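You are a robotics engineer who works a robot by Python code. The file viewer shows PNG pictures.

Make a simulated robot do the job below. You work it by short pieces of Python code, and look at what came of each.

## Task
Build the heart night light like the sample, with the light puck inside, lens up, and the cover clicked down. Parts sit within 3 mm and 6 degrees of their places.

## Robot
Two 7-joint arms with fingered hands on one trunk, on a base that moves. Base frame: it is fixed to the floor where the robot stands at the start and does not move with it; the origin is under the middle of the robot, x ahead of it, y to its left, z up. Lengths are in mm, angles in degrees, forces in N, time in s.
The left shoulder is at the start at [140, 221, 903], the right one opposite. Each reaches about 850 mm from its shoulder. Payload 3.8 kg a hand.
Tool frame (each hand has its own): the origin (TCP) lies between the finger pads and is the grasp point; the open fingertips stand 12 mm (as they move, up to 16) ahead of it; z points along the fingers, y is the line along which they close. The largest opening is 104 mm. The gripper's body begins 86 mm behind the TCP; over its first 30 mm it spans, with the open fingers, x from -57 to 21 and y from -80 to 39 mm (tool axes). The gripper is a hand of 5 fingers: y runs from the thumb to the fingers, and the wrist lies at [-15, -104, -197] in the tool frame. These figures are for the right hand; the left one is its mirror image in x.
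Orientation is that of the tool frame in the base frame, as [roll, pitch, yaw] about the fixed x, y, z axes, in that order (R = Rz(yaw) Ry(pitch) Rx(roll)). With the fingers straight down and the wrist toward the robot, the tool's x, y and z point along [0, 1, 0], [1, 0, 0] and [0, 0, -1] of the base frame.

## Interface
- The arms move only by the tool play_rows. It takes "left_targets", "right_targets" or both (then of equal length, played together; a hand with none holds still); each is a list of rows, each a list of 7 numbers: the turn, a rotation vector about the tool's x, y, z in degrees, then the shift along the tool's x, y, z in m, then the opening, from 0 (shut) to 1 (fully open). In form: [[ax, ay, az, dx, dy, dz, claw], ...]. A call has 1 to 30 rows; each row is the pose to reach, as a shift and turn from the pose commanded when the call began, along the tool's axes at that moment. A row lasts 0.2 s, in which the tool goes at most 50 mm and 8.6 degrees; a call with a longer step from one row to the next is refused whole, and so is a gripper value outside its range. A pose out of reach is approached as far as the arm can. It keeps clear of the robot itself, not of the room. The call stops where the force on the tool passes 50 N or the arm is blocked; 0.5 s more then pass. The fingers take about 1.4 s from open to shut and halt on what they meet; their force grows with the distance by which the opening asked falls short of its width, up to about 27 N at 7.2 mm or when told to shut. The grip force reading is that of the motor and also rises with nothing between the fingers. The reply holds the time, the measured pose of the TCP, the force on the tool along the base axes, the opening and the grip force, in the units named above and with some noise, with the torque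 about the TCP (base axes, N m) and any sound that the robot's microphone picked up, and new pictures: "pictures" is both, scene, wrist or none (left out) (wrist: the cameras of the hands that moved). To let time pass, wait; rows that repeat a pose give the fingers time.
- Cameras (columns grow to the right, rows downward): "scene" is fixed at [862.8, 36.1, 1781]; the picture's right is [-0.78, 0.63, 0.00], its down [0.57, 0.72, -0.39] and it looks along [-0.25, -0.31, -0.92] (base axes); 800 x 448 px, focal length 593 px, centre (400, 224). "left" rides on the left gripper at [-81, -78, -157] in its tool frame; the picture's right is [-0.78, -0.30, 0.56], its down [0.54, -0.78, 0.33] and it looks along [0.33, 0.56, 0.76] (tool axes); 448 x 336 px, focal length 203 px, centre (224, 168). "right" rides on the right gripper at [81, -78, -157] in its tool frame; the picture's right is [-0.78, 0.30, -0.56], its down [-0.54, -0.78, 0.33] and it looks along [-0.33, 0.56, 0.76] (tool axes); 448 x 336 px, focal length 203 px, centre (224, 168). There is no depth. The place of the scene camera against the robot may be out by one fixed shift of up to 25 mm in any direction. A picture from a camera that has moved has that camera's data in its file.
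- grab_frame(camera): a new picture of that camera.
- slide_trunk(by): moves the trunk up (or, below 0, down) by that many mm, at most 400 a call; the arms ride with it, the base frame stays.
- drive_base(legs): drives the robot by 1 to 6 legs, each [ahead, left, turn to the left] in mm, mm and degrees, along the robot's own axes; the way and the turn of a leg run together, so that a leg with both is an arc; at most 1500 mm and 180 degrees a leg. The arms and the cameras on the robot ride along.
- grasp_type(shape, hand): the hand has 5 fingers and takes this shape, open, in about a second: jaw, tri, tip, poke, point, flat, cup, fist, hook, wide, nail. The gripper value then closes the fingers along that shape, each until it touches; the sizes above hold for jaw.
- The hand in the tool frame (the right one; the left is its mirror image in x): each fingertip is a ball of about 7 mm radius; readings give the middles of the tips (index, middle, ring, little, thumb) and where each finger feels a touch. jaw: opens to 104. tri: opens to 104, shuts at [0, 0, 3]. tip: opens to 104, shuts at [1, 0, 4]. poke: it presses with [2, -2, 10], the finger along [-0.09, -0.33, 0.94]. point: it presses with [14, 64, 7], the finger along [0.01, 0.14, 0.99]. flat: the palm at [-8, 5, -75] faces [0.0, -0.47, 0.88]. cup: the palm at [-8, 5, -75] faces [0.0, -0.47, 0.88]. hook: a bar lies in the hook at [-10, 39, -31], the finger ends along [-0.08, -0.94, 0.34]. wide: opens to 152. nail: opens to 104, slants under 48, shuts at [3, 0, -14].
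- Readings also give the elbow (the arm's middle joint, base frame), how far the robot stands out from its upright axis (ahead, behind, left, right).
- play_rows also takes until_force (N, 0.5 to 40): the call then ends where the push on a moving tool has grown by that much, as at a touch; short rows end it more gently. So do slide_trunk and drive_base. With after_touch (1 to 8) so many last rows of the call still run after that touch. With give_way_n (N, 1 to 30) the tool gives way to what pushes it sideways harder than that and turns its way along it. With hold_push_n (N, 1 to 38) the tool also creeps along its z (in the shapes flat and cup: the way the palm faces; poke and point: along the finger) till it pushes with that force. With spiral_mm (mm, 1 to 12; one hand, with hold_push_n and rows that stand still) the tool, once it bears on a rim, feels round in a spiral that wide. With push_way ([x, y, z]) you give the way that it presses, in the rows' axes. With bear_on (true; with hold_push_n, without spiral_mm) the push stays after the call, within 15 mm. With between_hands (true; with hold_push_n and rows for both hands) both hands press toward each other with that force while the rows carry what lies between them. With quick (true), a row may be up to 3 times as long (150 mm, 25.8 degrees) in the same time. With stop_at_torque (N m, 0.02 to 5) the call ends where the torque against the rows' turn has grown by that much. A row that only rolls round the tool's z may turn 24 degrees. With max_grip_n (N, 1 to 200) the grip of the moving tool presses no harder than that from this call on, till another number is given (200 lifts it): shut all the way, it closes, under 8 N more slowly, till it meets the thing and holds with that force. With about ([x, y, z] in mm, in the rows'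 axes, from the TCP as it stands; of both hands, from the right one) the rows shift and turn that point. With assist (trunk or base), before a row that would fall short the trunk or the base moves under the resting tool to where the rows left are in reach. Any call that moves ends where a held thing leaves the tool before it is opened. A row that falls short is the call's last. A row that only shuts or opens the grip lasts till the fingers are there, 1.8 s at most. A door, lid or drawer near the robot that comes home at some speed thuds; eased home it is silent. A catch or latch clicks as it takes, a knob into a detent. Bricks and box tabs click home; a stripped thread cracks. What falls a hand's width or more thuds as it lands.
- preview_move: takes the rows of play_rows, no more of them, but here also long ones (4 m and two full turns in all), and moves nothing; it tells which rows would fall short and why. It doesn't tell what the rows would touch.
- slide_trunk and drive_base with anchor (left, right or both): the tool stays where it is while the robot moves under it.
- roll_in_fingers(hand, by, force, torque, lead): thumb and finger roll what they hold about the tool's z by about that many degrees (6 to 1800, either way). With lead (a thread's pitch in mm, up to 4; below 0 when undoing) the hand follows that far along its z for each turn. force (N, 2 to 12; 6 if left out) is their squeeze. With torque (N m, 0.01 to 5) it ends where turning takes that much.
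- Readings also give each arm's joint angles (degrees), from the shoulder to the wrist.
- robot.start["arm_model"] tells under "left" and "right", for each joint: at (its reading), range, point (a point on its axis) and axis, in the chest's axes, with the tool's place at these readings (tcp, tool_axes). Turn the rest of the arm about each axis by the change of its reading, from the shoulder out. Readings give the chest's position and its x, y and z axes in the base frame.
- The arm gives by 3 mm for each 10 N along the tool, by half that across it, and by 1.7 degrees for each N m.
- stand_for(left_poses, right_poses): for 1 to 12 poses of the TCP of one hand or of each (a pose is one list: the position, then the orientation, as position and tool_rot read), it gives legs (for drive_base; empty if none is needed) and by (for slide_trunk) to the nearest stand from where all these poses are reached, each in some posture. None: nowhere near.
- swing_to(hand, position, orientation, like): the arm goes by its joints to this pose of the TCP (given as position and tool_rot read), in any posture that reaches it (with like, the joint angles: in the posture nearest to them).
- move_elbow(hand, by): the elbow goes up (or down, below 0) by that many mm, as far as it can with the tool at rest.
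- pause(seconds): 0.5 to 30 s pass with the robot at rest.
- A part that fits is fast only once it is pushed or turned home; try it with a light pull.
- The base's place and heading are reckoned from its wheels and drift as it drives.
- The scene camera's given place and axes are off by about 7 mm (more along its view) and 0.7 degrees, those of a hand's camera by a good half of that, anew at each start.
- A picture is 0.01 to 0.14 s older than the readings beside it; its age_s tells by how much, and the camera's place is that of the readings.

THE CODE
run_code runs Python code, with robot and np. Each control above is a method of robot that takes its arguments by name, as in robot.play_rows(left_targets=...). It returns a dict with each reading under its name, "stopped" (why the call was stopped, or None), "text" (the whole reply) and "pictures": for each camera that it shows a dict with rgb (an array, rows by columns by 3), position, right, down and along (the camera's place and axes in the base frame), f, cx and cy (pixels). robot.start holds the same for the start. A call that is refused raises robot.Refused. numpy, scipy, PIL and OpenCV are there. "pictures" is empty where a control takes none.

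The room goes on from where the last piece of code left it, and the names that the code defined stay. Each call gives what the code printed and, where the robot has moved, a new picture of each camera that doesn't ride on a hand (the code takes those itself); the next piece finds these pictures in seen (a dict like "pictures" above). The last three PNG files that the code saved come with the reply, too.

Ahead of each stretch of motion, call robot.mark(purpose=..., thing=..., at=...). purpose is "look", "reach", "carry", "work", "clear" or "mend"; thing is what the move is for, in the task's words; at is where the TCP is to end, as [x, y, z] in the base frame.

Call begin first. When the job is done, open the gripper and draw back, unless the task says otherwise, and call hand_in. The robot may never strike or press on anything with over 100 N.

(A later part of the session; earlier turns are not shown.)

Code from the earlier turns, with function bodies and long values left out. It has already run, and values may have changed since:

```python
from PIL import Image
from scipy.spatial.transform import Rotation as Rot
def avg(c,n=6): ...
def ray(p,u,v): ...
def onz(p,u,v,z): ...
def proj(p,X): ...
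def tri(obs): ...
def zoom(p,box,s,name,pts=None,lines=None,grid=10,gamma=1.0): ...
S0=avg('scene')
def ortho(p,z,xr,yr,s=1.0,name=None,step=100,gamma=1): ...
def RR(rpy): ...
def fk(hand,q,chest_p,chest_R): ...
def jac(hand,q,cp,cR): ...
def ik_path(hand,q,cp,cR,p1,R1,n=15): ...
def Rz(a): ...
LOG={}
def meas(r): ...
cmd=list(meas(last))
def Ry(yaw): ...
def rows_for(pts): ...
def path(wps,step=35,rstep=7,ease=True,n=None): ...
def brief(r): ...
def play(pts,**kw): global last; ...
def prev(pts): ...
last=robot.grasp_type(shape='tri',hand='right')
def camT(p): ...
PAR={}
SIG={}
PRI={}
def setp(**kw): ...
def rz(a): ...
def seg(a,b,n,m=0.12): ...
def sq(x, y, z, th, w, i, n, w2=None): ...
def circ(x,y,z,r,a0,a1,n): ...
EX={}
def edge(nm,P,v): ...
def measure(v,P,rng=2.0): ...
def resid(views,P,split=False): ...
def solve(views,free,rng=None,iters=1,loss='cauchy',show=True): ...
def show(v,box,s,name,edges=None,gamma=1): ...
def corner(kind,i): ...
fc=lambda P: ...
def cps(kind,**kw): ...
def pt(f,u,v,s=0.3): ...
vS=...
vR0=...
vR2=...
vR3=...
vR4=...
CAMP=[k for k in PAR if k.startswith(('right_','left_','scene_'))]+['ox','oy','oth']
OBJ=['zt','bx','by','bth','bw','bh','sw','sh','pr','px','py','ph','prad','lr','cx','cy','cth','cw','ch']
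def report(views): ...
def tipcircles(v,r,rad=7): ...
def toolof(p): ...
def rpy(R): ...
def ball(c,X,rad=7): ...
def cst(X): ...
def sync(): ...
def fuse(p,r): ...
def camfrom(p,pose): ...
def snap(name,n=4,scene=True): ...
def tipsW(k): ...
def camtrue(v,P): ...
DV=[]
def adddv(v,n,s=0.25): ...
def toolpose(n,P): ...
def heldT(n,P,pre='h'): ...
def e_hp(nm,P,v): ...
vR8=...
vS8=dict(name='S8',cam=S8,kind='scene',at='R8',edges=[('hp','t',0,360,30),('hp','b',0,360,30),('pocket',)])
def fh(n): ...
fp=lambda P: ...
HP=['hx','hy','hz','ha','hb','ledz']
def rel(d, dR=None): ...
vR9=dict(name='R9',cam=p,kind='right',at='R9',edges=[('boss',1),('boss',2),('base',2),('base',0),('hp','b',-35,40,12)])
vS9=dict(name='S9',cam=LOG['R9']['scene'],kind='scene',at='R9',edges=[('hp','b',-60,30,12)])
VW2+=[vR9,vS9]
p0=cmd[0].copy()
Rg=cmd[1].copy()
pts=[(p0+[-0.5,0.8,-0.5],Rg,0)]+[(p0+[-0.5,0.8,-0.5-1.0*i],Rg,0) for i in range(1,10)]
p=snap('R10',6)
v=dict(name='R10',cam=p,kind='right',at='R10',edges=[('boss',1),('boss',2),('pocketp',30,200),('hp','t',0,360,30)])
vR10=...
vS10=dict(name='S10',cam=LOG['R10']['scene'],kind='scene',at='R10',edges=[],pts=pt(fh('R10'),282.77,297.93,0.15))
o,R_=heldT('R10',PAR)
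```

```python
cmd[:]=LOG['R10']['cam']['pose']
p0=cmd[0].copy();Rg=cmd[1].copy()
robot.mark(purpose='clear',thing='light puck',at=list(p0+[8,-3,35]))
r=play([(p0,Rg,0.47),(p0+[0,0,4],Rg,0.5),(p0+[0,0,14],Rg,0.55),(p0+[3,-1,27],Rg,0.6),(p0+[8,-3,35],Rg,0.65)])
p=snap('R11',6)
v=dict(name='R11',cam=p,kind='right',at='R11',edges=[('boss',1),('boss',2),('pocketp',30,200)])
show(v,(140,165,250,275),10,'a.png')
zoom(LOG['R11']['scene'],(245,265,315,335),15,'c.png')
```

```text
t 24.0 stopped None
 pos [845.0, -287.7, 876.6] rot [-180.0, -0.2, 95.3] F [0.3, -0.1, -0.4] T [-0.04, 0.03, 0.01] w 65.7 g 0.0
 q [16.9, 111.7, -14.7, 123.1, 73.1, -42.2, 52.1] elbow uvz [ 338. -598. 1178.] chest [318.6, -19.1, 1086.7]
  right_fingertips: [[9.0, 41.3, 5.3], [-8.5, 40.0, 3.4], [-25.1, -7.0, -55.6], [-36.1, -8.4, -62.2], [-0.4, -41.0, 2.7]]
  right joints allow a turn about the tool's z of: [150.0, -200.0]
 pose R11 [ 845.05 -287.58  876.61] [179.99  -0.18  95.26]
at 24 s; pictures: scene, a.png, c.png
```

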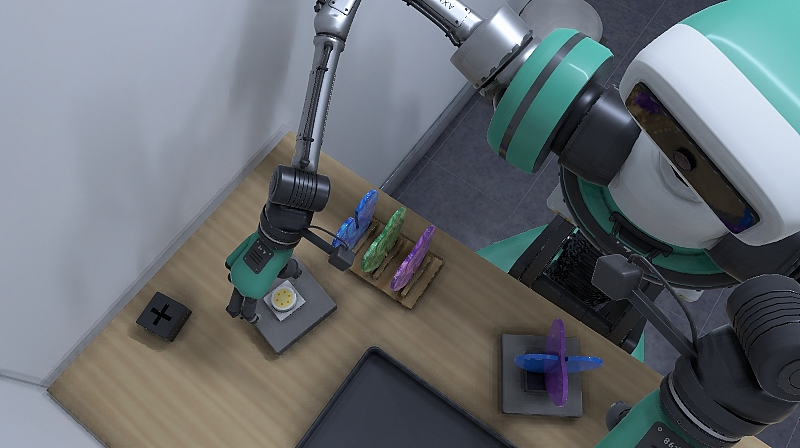

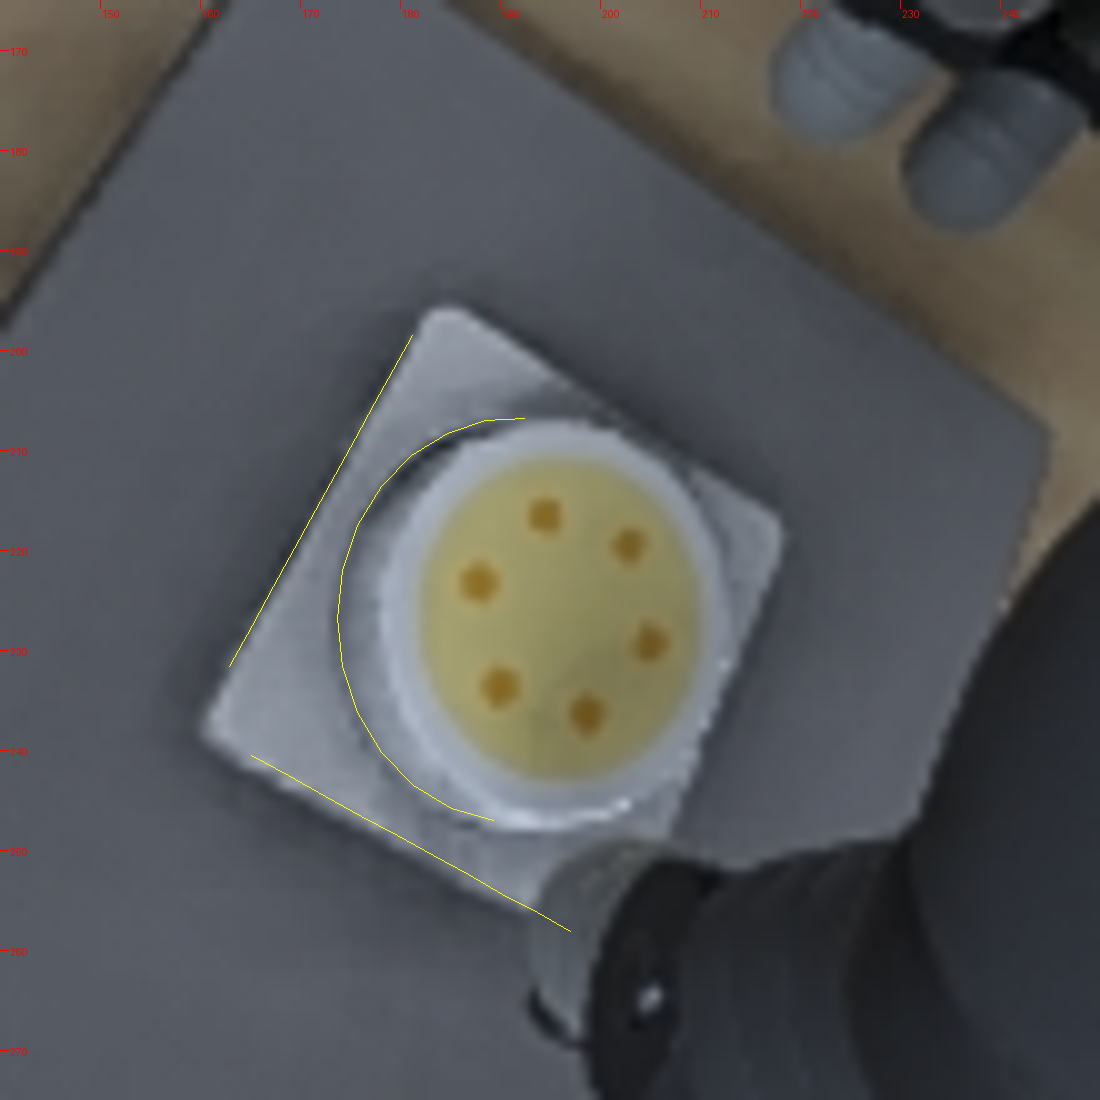

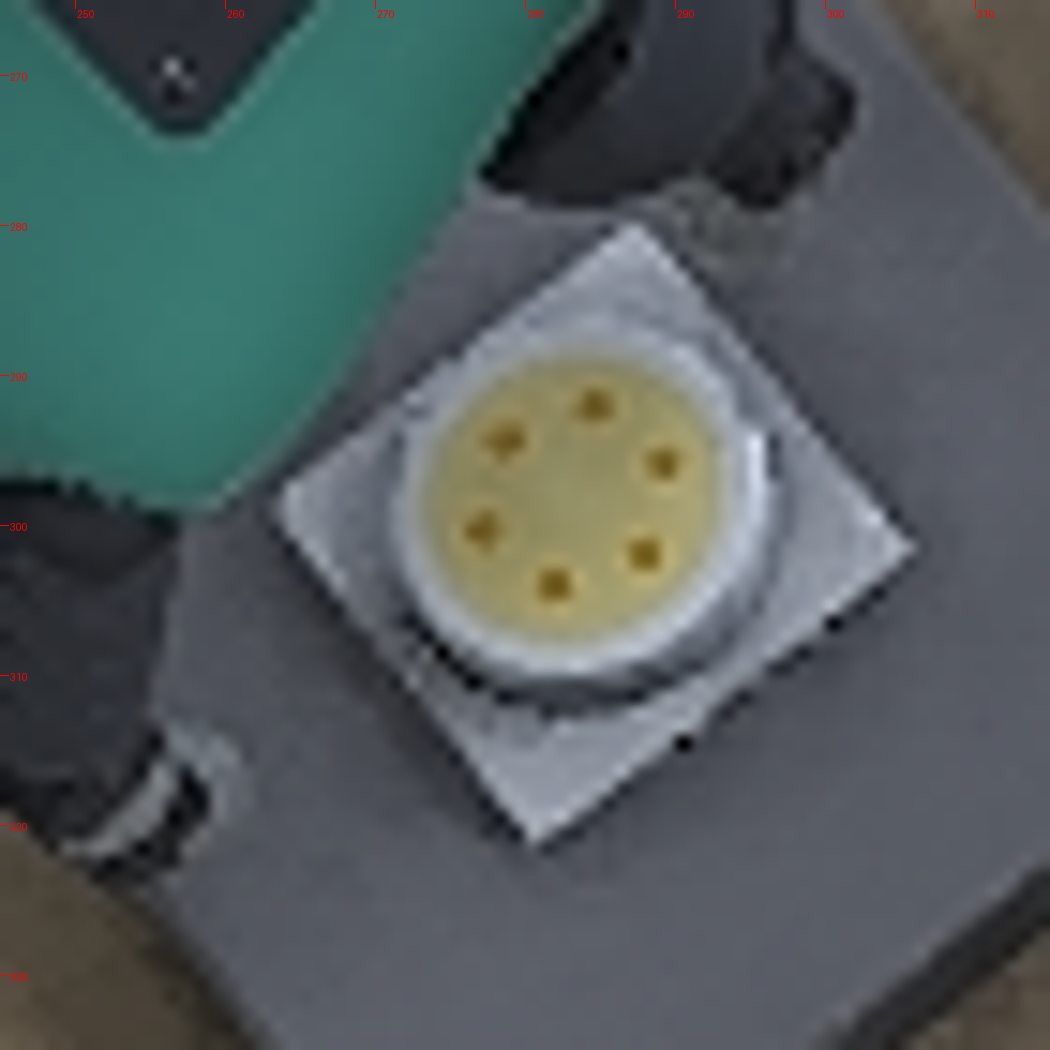

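```python
vR11=dict(name='R11',cam=LOG['R11']['cam'],kind='right',at='R11',edges=[('boss',0),('boss',1),('base',2),('base',0),('baseb',1)]);adddv(vR11,'R11',0.3)
solve([vR11],['R11_x','R11_y','R11_z'],rng=1.5,iters=2);report([vR11])
ch=camtrue(vR11,PAR);cs=camtrue(dict(cam=LOG['R11']['scene'],kind='scene'),PAR)
H=np.array([(546,516),(629,545),(649,643),(587,714),(500,687),(479,582)])/10+[140,165]
S_=np.array([(554,585),(483,530),(506,440),(595,406),(664,464),(645,554)])/15+[245,265]
print(tri([(ch,*H.mean(0)),(cs,*S_.mean(0))]))
for h,s_ in zip(H,S_): print(tri([(ch,*h),(cs,*s_)]))
print('base top',PAR['zt']+PAR['bh'],'boss top',PAR['zt']+PAR['bh']+PAR['sh'],'puck LED height',PAR['ph']+PAR['ledz'])
```

```text
R11_x=0.73±0.11  R11_y=0.39±0.13  R11_z=-0.41±0.22
R11 boss0:-0.10/0.08(8); boss1:-0.08/0.06(10); base2:-0.45/0.24(13); base0:-0.20/0.27(14); baseb1:+0.98/0.08(10)
(array([ 834.87, -287.59,  839.71]), [array([0.2, 0.1]), array([0.1, 0.1])])
(array([ 842.06, -280.72,  840.3 ]), [array([0.1, 0.1]), array([0.1, 0.1])])
(array([ 844.56, -290.47,  840.01]), [array([0.2, 0.1]), array([0.1, 0.1])])
(array([ 837.09, -297.2 ,  840.01]), [array([0.2, 0.1]), array([0.1, 0.1])])
(array([ 827.54, -294.27,  840.24]), [array([0.2, 0.1]), array([0.1, 0.2])])
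(array([ 825.38, -284.77,  839.6 ]), [array([0.1, 0. ]), array([0., 0.])])
(array([ 832.6 , -277.53,  840.44]), [array([0.1, 0. ]), array([0., 0.])])
base top 822.800101917443 boss top 830.4897365623693 puck LED height 13.089520247578736
at 24 s; pictures: none, as the robot has not moved
```

```python
cs=camtrue(vS,PAR)
# room corner (vertical line) from several hand pictures
A=[];b=[]
for v,uvs in [(vR8,[(1344/3,81/3),(1000/3,295/3)]),(vR3,[(1344/3,388/3),(1040/3,490/3)]),(vR4,[(1344/3,577/3),(1190/3,605/3)]),(vR2,[((1792-896)/2,151/2),((1530-896)/2,281/2)]),(vR0,[((1531-896)/2,0),((1400-896)/2,137/2)])]:
    c=camtrue(v,PAR)
    for uv in uvs:
        d=ray(c,*uv)[:2];n=np.array([-d[1],d[0]])/np.linalg.norm(d);A.append(n);b.append(n@c['position'][:2])
A=np.array(A);b=np.array(b);X=np.linalg.lstsq(A,b,rcond=None)[0];print('corner',X,A@X-b)
t1=onz(cs,289,131,801);t2=onz(cs,49,391,801);t3=onz(cs,790,448,801);print(t1,t2,t3,np.degrees(np.arctan2(*(t2-t1)[1::-1])),np.degrees(np.arctan2(*(t3-t1)[1::-1])))
th=np.arctan2(*(t2-t1)[1::-1]);U=np.array([np.cos(th),np.sin(th),0]);V=np.array([-np.sin(th),np.cos(th),0])
print('table edge v',t1@V,t2@V,'corner u,v',X@U[:2],X@V[:2],'cover u,v',np.array([PAR['cx'],PAR['cy']])@U[:2],np.array([PAR['cx'],PAR['cy']])@V[:2])
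zoom(S0,(360,0,560,220),5,'a.png',grid=20,gamma=0.6)
zoom(LOG['R11']['scene'],(200,130,380,330),6,'b.png',grid=20,gamma=0.6)
```

```text
corner [1212.44 -424.88] [ 0.83  1.93  0.69  0.04 -2.37 -1.09 -0.51  3.89 -0.93 -2.76]
[ 641.4  -565.26  801.  ] [1205.02 -406.7   801.  ] [370.12 370.69 801.  ] 15.712435214767416 106.16390442575553
table edge v -717.8375967086847 -717.8375967086847 corner u,v 1052.0712400413115 -737.3415426869492 cover u,v 858.8566432249158 -647.2452167958021
at 24 s; pictures: a.png, b.png
```

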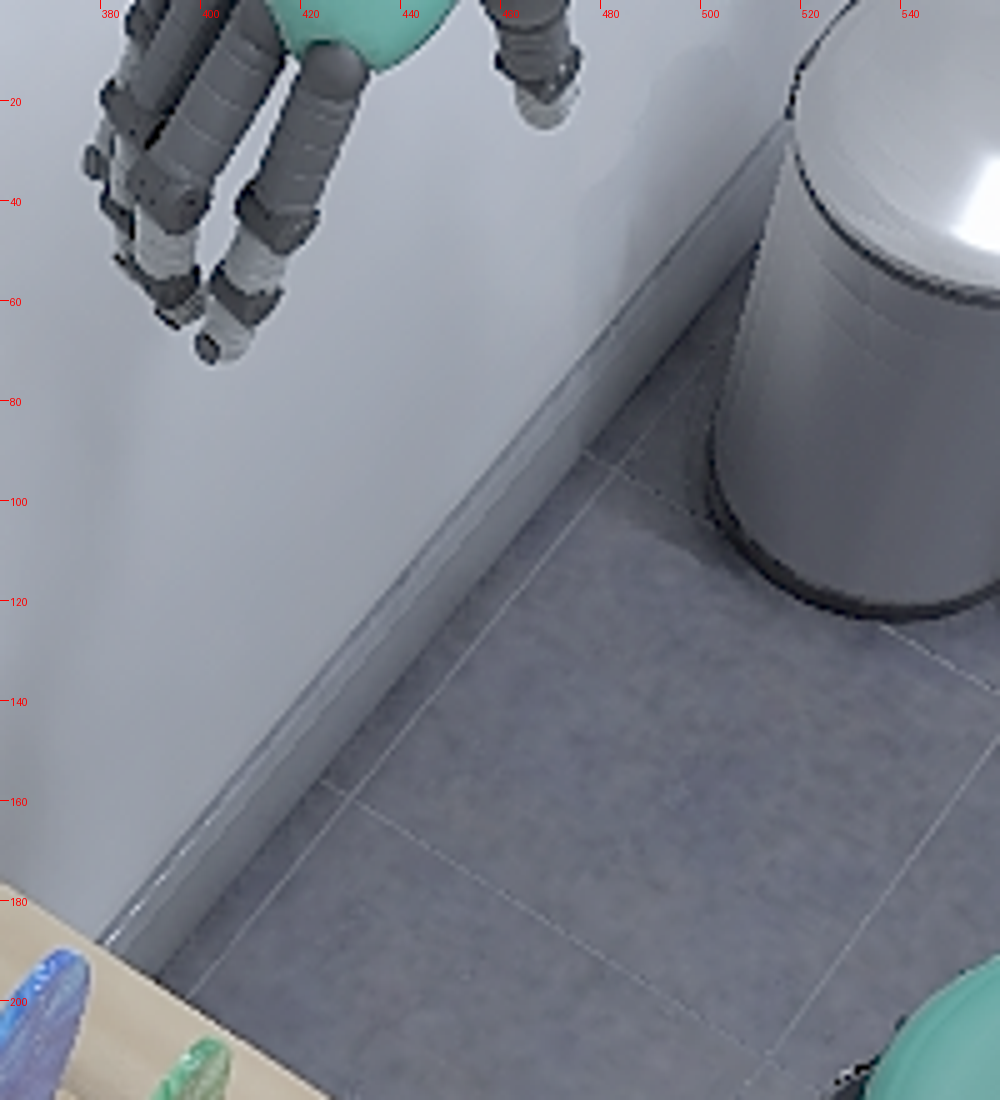

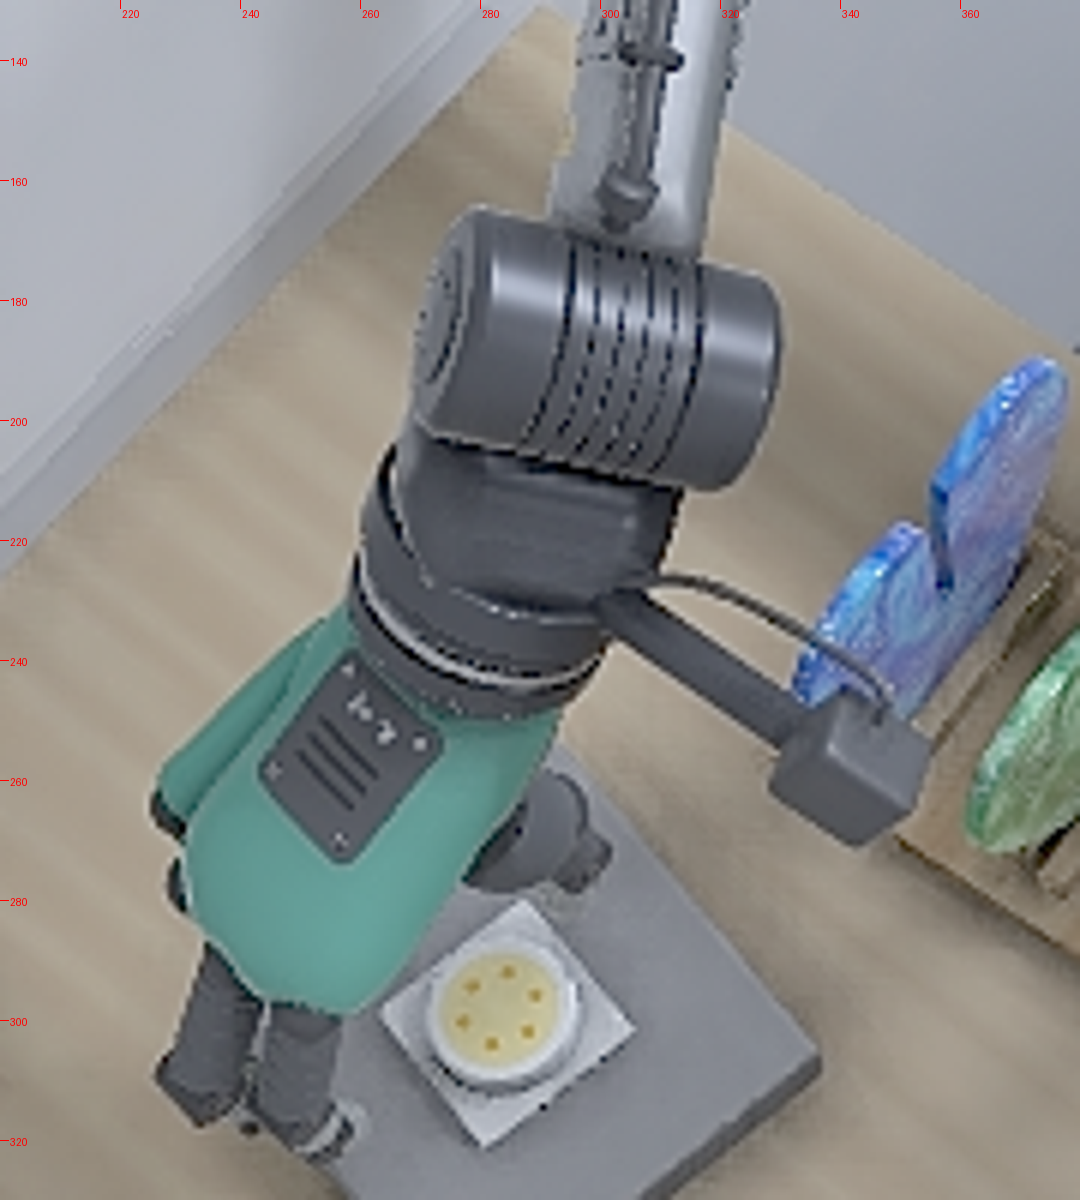

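```python
def Rl(yaw,lean): return Ry(yaw)@Rot.from_euler('y',-lean,degrees=True).as_matrix()
Rc_=Rl(90+PAR['cth'],5)
C=np.array([PAR['cx'],PAR['cy'],0])+Ry(90+PAR['cth'])@[0,2,0]
cp=np.array(last['chest position']);cR=np.array(last['chest axes']).T
q,e,pts_,_=ik_path('right',last['right_joint angles'],cp,cR,C+[0,0,824],Rc_,8)
print(q,e,[np.round([x@U,x@V,x[2]]) for x in pts_[3:]])
robot.mark(purpose='reach',thing='cover',at=[C[0],C[1],824])
P1=path([([925,-335,888],Rl(105,2.5),0.72),(C+[-4,3,868],Rc_,0.76)],step=30)
prev(P1)
r=play(P1)
p=snap('R12',6)
Image.fromarray((255*(p['rgb']/255.)**0.7).astype(np.uint8)).resize((1344,1008),Image.BICUBIC).save('a.png')
```

```text
[-48.72 116.73  35.86  68.36 125.08 -33.08 -26.65] 3.2731719043165968e-06 [array([ 454., -588., 1127.]), array([ 551., -630., 1100.]), array([ 757., -661., 1022.]), array([ 791., -659.,  978.])]
every row is in reach
right fingertips at the last pose, as now bent (base frame): [[1034.0, -362.0, 862.0], [1040.0, -379.0, 864.0], [1002.0, -408.0, 924.0], [1005.0, -418.0, 932.0], [963.0, -404.0, 864.0]]
t 26.2 stopped None
 pos [1000.6, -386.5, 866.4] rot [-179.8, 5.0, 114.4] F [-0.1, -0.4, -0.4] T [0.01, 0.03, 0.0] w 78.4 g 0.1
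 q [-39.6, 116.2, 32.1, 71.2, 122.3, -37.6, -23.1] elbow uvz [ 445. -592. 1144.] chest [318.3, -19.0, 1086.8]
  right_fingertips: [[8.0, 45.7, 4.9], [-9.0, 46.4, 4.4], [-25.1, -7.0, -55.6], [-36.1, -8.4, -62.2], [-0.2, -47.2, 2.9]]
  right joints allow a turn about the tool's z of: [130.0, -40.0]
 pose R12 [1000.5  -386.41  866.33] [-179.78    5.01  114.41]
at 26 s; pictures: scene, a.png
```

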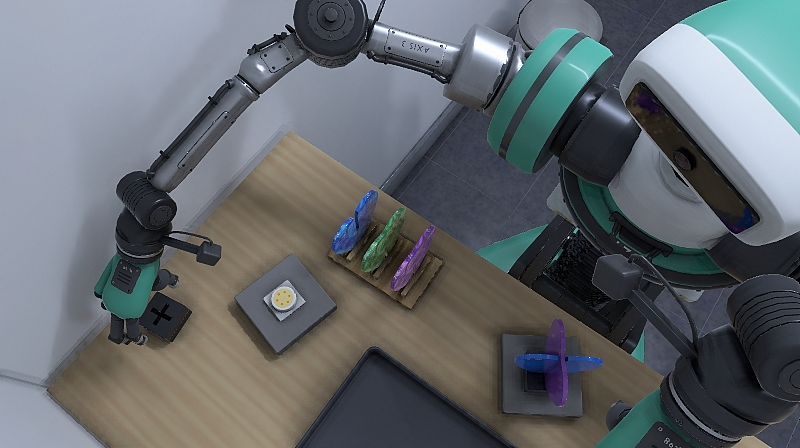

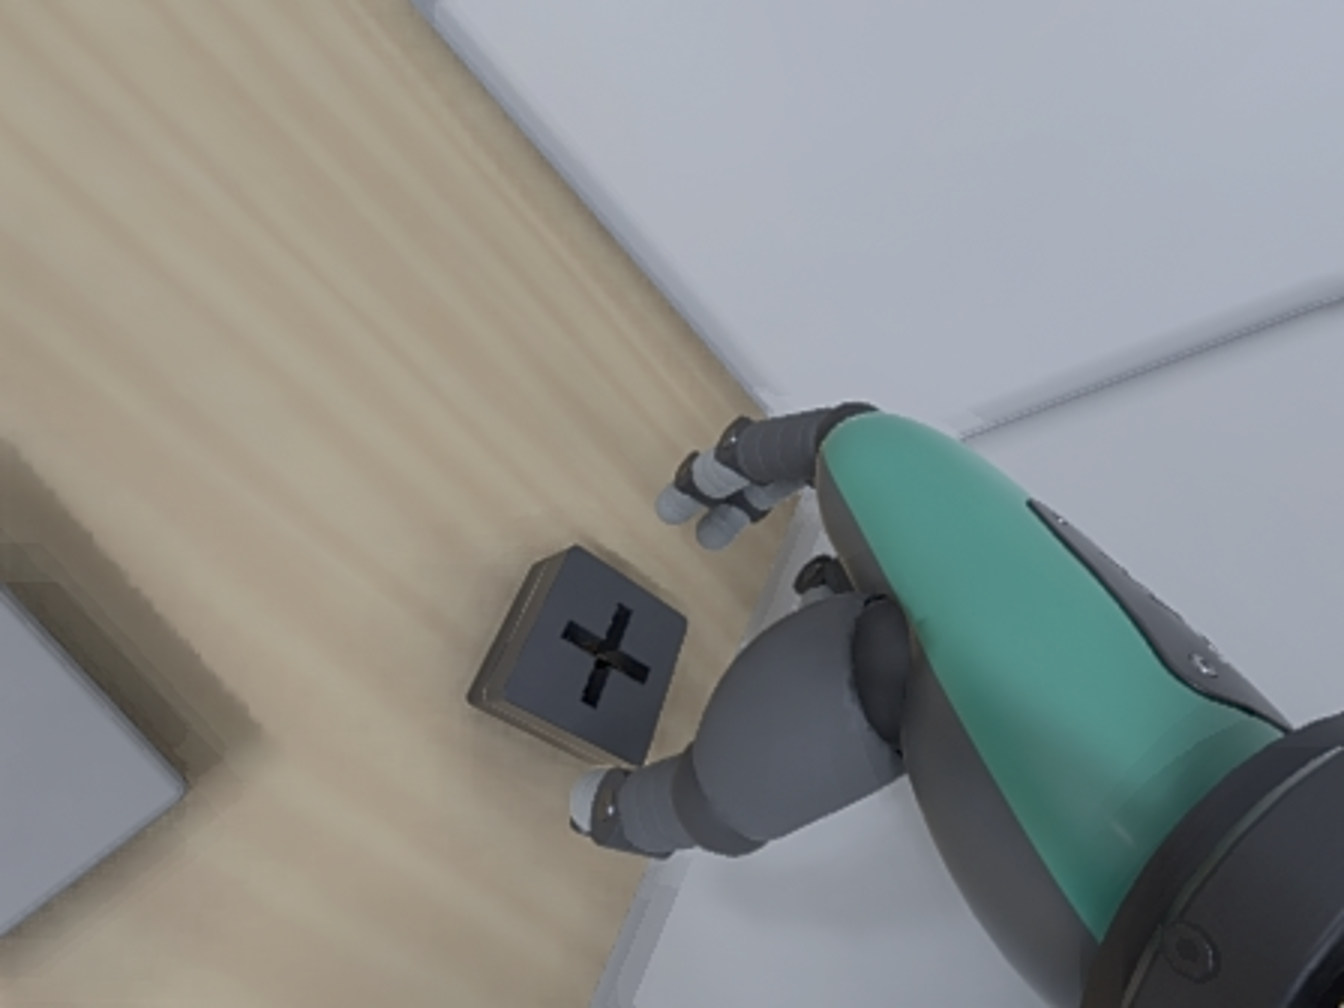

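```python
def e_slot(nm,P,v):
    # nm: ('slot',arm i, side s): arm along direction i (0..3); side +1/-1 long edges, 0 end
    i,sd=nm[1],nm[2];R=rz(P['cth']+90*i);c=np.array([P['cx'],P['cy'],P['zt']+P['ch']]);w=P['sw1' if i%2==0 else 'sw2'];L=P['sl' if i%2==0 else 'sl2']
    if sd==0: return seg(c+R@[L,-w,0],c+R@[L,w,0],3,0.3)
    return seg(c+R@[5,sd*w,0],c+R@[L,sd*w,0],6)
EX['slot']=e_slot;setp(sl2=(19,4))
SL=[('slot',i,sd) for i in range(4) for sd in(-1,0,1)]
vR12=dict(name='R12',cam=LOG['R12']['cam'],kind='right',at='R12',edges=[('cov',i) for i in range(4)]+[('covb',1),('covb',2)]+SL);adddv(vR12,'R12',0.3)
show(vR12,(145,170,245,270),11,'a.png',gamma=0.5)
zoom(vR12['cam'],(145,170,245,270),11,'b.png',gamma=0.5)
zoom(LOG['R12']['scene'],(130,285,200,350),15,'c.png',gamma=0.5)
```

```text
at 26 s; pictures: a.png, b.png, c.png
```

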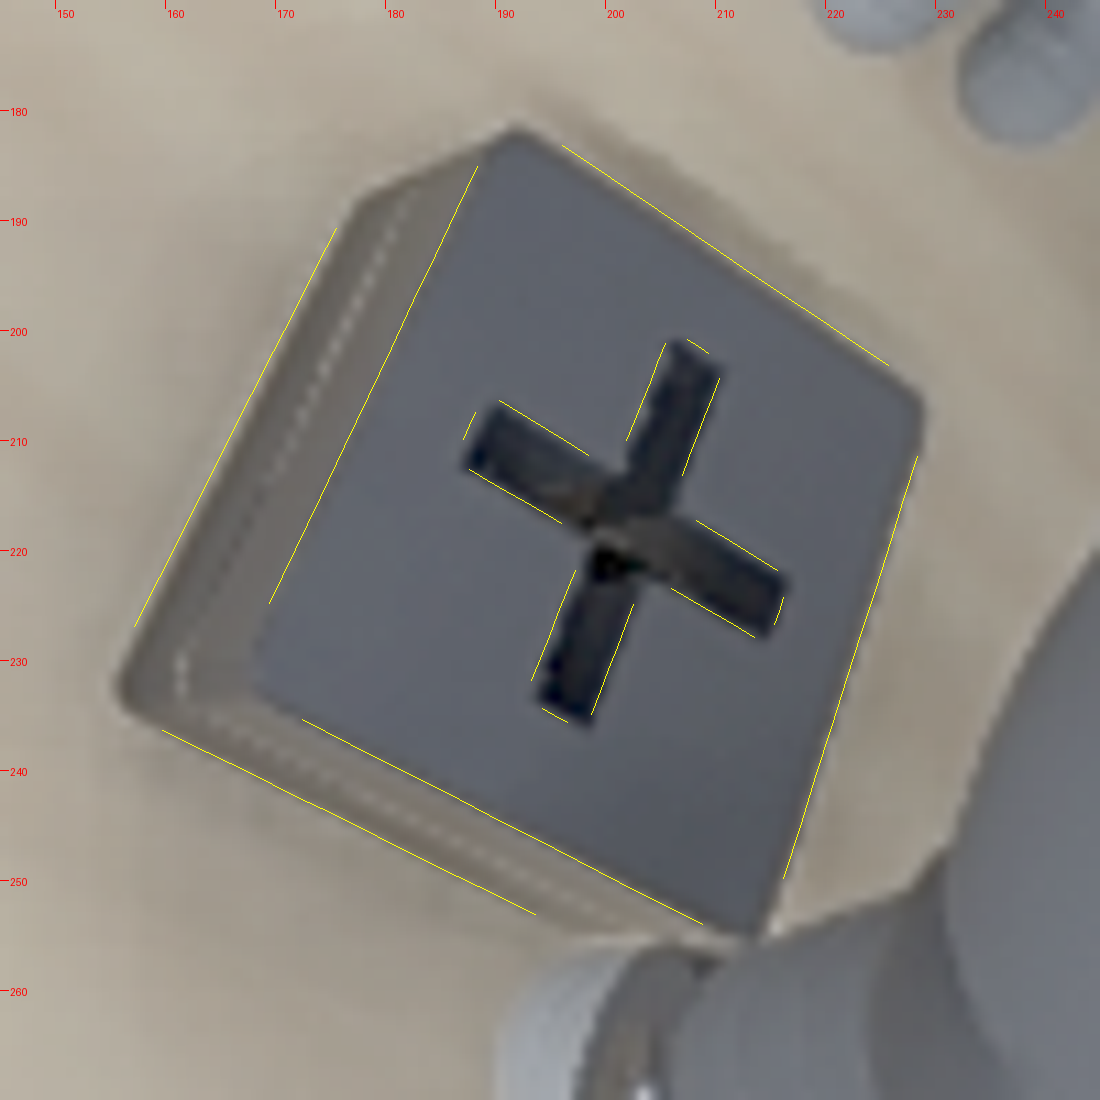

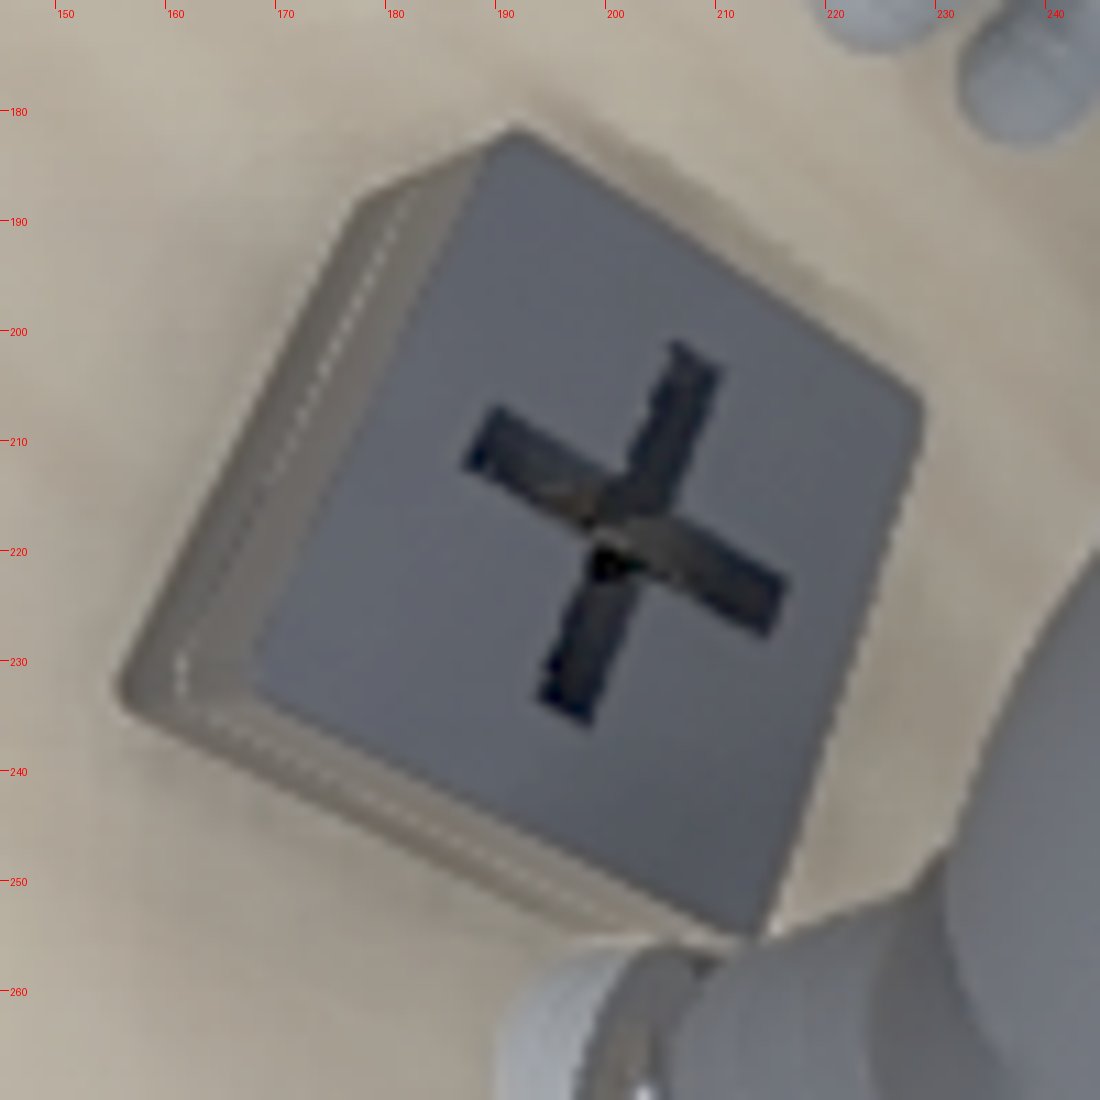

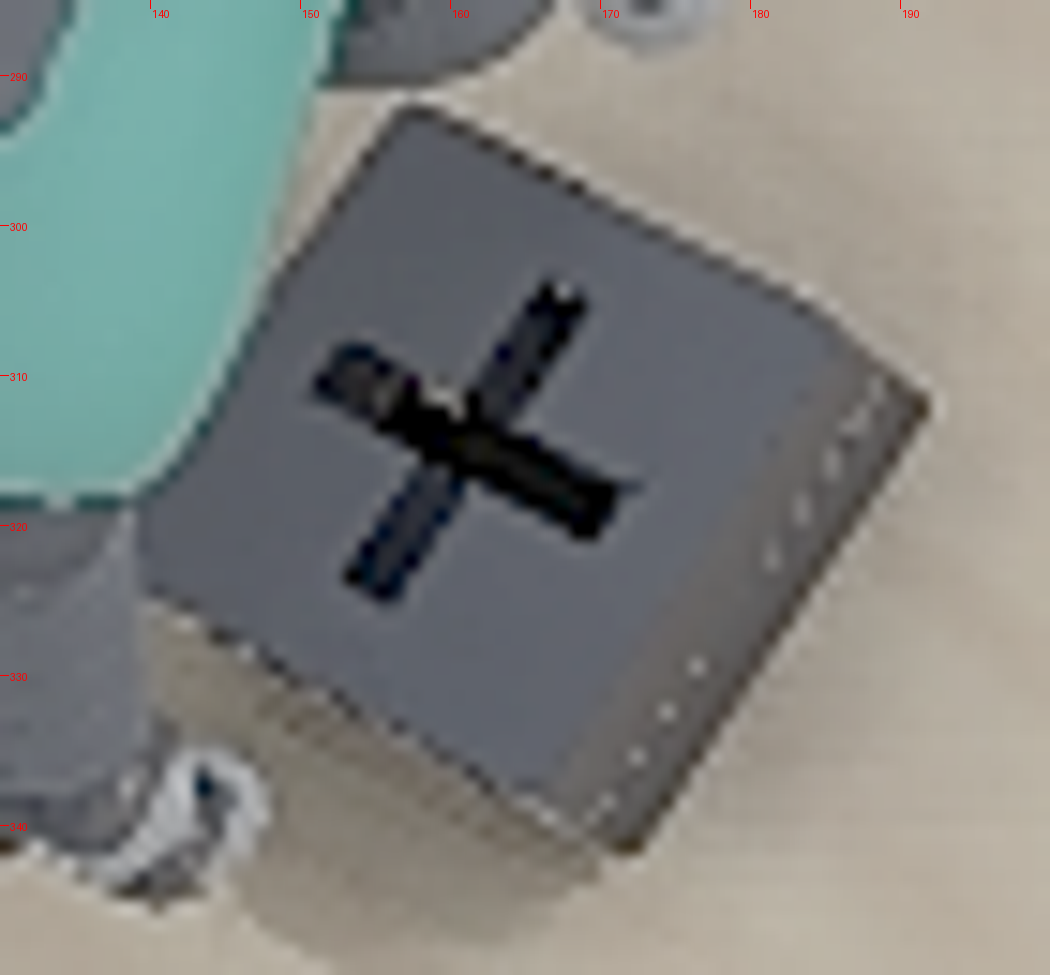

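```python
vS['edges']=[e for e in vS['edges'] if e!=('cov',0)]+SL
vR11['edges']=[('boss',0),('boss',1),('base',0)]
PRI['bh']=25;SIG['bh']=2
for v in VW2+[vR10,vR11]:
    v['edges']=[e for e in v['edges'] if e not in(('base',2),)]
VW2+=[vR12]
OBJ2=OBJ+['sl','sl2','sw1','sw2']
solve(VW2,CAMP+OBJ2+HP+DV,rng=1.5,iters=2)
report([vS,vR12])
C=np.array([PAR['cx'],PAR['cy'],0])+Ry(90+PAR['cth'])@[0,2,0];Rc_=Rl(90+PAR['cth'],5)
off=LOG['R12']['cam']['pose'][0]-cmd[0];print('off',off,C)
```

```text
right_t0=2.97±0.37  right_r0=-0.40±0.06  right_t1=-5.16±0.39  right_r1=0.01±0.04  right_t2=5.96±0.74  right_r2=0.07±0.08  left_t0=2.77±2.13  left_r0=0.05±0.17  left_t1=0.55±2.17  left_r1=0.52±0.22  left_t2=-1.96±2.20  left_r2=0.24±0.24  scene_t0=6.88±3.21  scene_r0=0.54±0.23  scene_t1=11.09±3.81  scene_r1=-0.03±0.21  scene_t2=21.45±2.11  scene_r2=0.08±0.08  ox=2.29±0.91  oy=-1.51±1.54  oth=0.35±0.15  zt=800.83±0.58  bx=835.14±0.51  by=-287.37±0.48  bth=2.03±0.14  bw=58.93±0.12  bh=23.25±0.51  sw=25.07±0.06  sh=6.46±0.35  pr=20.49±0.07  px=1008.73±0.48  py=-208.99±0.40  ph=12.27±0.38  prad=19.73±0.11  cx=1001.96±0.59  cy=-390.97±0.47  cth=24.55±0.18  cw=29.05±0.09  ch=30.08±0.25  sl=18.51±0.16  sl2=18.61±0.17  sw1=3.33±0.08  sw2=3.42±0.07  hx=-3.06±0.47  hy=-2.99±0.44  hz=1.03±0.61  ha=0.37±2.03  hb=3.07±1.51  ledz=0.90±0.26  R2_x=-0.36±0.26  R2_y=0.07±0.26  R2_z=-0.01±0.29  R3_x=0.56±0.17  R3_y=0.11±0.17  R3_z=-0.09±0.26  R4_x=-0.15±0.19  R4_y=-0.54±0.19  R4_z=0.20±0.25  R5_x=-0.16±0.20  R5_y=0.81±0.19  R5_z=-0.42±0.26  R6_x=0.22±0.21  R6_y=-0.10±0.20  R6_z=0.12±0.26  R8_x=-0.39±0.19  R8_y=-0.57±0.19  R8_z=0.04±0.26  R9_x=0.36±0.21  R9_y=0.17±0.20  R9_z=0.15±0.27  R10_x=-0.00±0.40  R10_y=0.00±0.40  R10_z=0.00±0.40  R11_x=-0.00±0.30  R11_y=0.00±0.30  R11_z=-0.00±0.30  R12_x=-0.06±0.24  R12_y=0.04±0.24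  R12_z=-0.03±0.26
S base0:-0.19/0.25(14); base3:+0.15/0.05(14); baseb1:-0.02/0.05(10); boss0:-0.01/0.07(10); boss1:+0.05/0.06(10); boss2:+0.07/0.04(10); boss3:-0.03/0.03(10); pocket:-0.04/0.14(30); pucktop:+0.14/0.10(14); puckbot:+0.19/0.48(10); cov2:+0.02/0.07(10); cov3:-0.05/0.04(10); covb1:+0.02/0.03(10); slot0-1:-0.06/0.02(6); slot00:-0.01/0.04(3); slot01:+0.08/0.05(6); slot1-1:+0.03/0.03(6); slot10:+0.04/0.02(3); slot11:+0.12/0.07(6); slot2-1:+0.04/0.07(6); slot20:+0.64/0.10(3); slot21:-0.01/0.02(6); slot3-1:+0.03/0.32(6); slot30:+0.02/0.01(3); slot31:-0.00/0.03(6)
R12 cov0:+0.09/0.05(10); cov1:-0.35/0.15(9); cov2:-0.03/0.10(10); cov3:+0.10/0.08(10); covb1:+0.08/0.04(10); covb2:+0.01/0.05(10); slot0-1:-0.06/0.07(6); slot00:-0.07/0.03(3); slot01:-0.17/0.13(6); slot1-1:-0.03/0.03(6); slot10:+0.04/0.09(3); slot11:-0.06/0.06(6); slot2-1:+0.08/0.15(6); slot20:-0.05/0.01(3); slot21:+0.05/0.05(6); slot3-1:+0.08/0.10(6); slot30:-0.08/0.04(3); slot31:+0.02/0.07(6)
off [ 0.64  0.23 -1.67] [1003.78 -390.14    0.  ]
at 26 s; pictures: none, as the robot has not moved
```

```python
tg=C+[-0.5,-0.2,825]
r=play(path([(tg+[-1,0.5,22],Rc_,0.73),(tg,Rc_,0.71)],step=12)+[(tg,Rc_,0.0)],max_grip_n=22)
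p=snap('R13',6)
v=dict(vR12,cam=p,dv=None)
show(v,(160,160,270,275),10,'a.png',gamma=0.5)
```

```text
t 29.3 stopped None
 pos [1002.7, -390.7, 823.2] rot [-179.8, 5.0, 114.4] F [-0.4, 0.7, -0.3] T [-0.01, 0.03, 0.02] w 47.9 g 22.1
 q [-47.6, 116.7, 34.5, 68.7, 125.6, -33.0, -26.8] elbow uvz [ 455. -588. 1129.] chest [318.7, -19.1, 1086.7]
  right_fingertips: [[8.4, 29.9, 3.8], [-8.3, 30.9, 4.0], [-24.1, -7.1, -60.2], [-35.3, -8.9, -65.7], [0.4, -35.2, 2.8]]
  right_touch: [[8.3, 25.6, 3.3], [-8.6, 26.3, 4.0], -, -, [0.2, -31.0, 3.3]]
  right joints allow a turn about the tool's z of: [10.0, -30.0]
 pose R13 [1002.96 -390.75  823.31] [-179.84    5.    114.43]
at 29 s; pictures: scene, a.png
```

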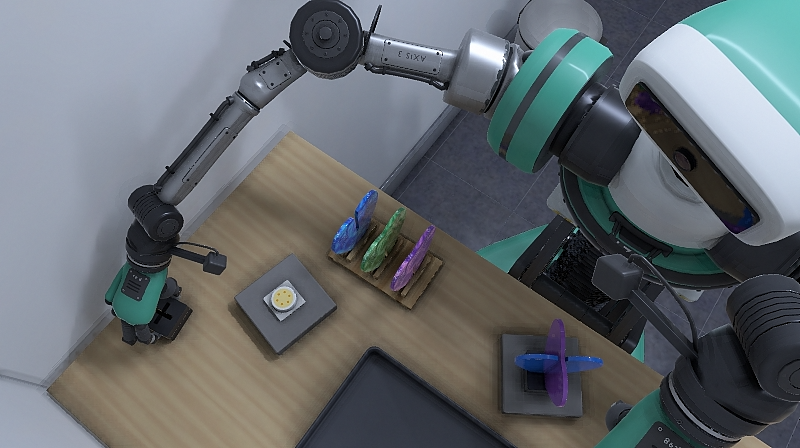

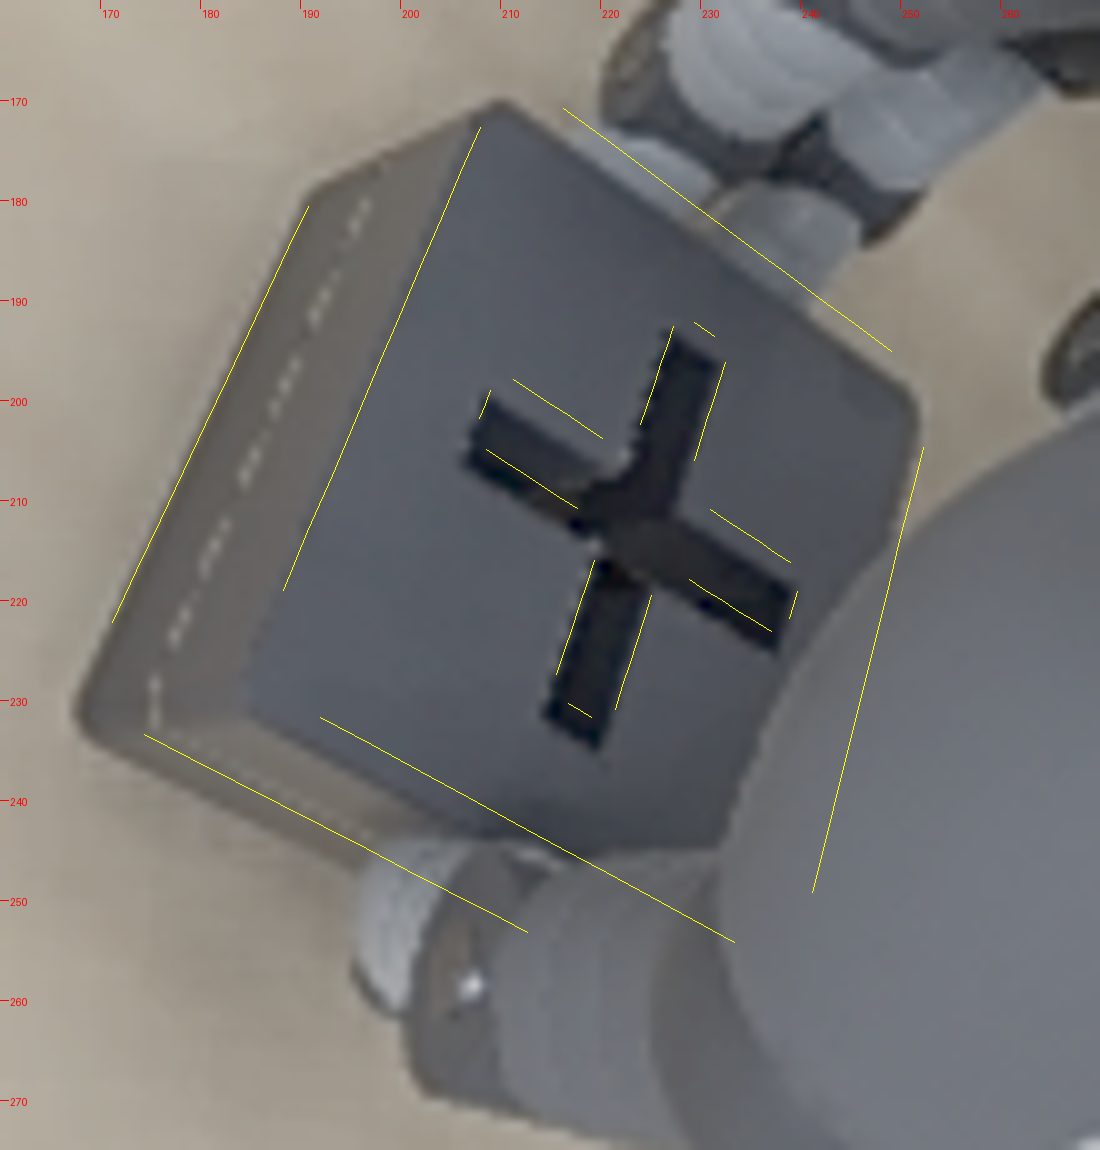

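```python
Rb=Rl(90+PAR['bth'],5)
B=np.array([PAR['bx'],PAR['by'],0])-Ry(90+PAR['bth'])@[0,-2.5,0]
robot.mark(purpose='carry',thing='cover',at=[B[0],B[1],849])
p0=cmd[0].copy()
r=play(path([(p0+[-1,2,24],Rl(114,5),0),(p0+[-35,25,58],Rl(109,5),0),(B+[30,-18,888],Rl(96,5),0),(B+[0,0,875],Rb,0)],step=28))
p=snap('R14',6)
Image.fromarray((255*(p['rgb']/255.)**0.7).astype(np.uint8)).resize((1344,1008),Image.BICUBIC).save('a.png')
zoom(LOG['R14']['scene'],(235,250,335,350),11,'c.png',gamma=0.6)
```

```text
t 32.0 stopped None
 pos [838.6, -287.8, 873.8] rot [-179.8, 4.8, 91.9] F [-0.2, -0.1, 0.2] T [0.01, -0.02, 0.02] w 45.4 g 22.4
 q [10.5, 117.4, -9.8, 126.2, 67.3, -45.0, 63.2] elbow uvz [ 346. -590. 1204.] chest [318.7, -19.0, 1086.4]
  right_fingertips: [[8.4, 29.9, 3.8], [-8.6, 30.6, 4.2], [-24.6, -3.2, -65.9], [-37.2, -6.3, -69.7], [1.1, -35.0, 3.6]]
  right_touch: [[9.2, 26.3, 4.5], [-8.6, 26.1, 4.2], -, -, [1.3, -31.5, 3.3]]
  right joints allow a turn about the tool's z of: [130.0, -210.0]
 pose R14 [ 838.73 -287.75  873.84] [-179.81    4.84   91.89]
at 32 s; pictures: scene, a.png, c.png
```

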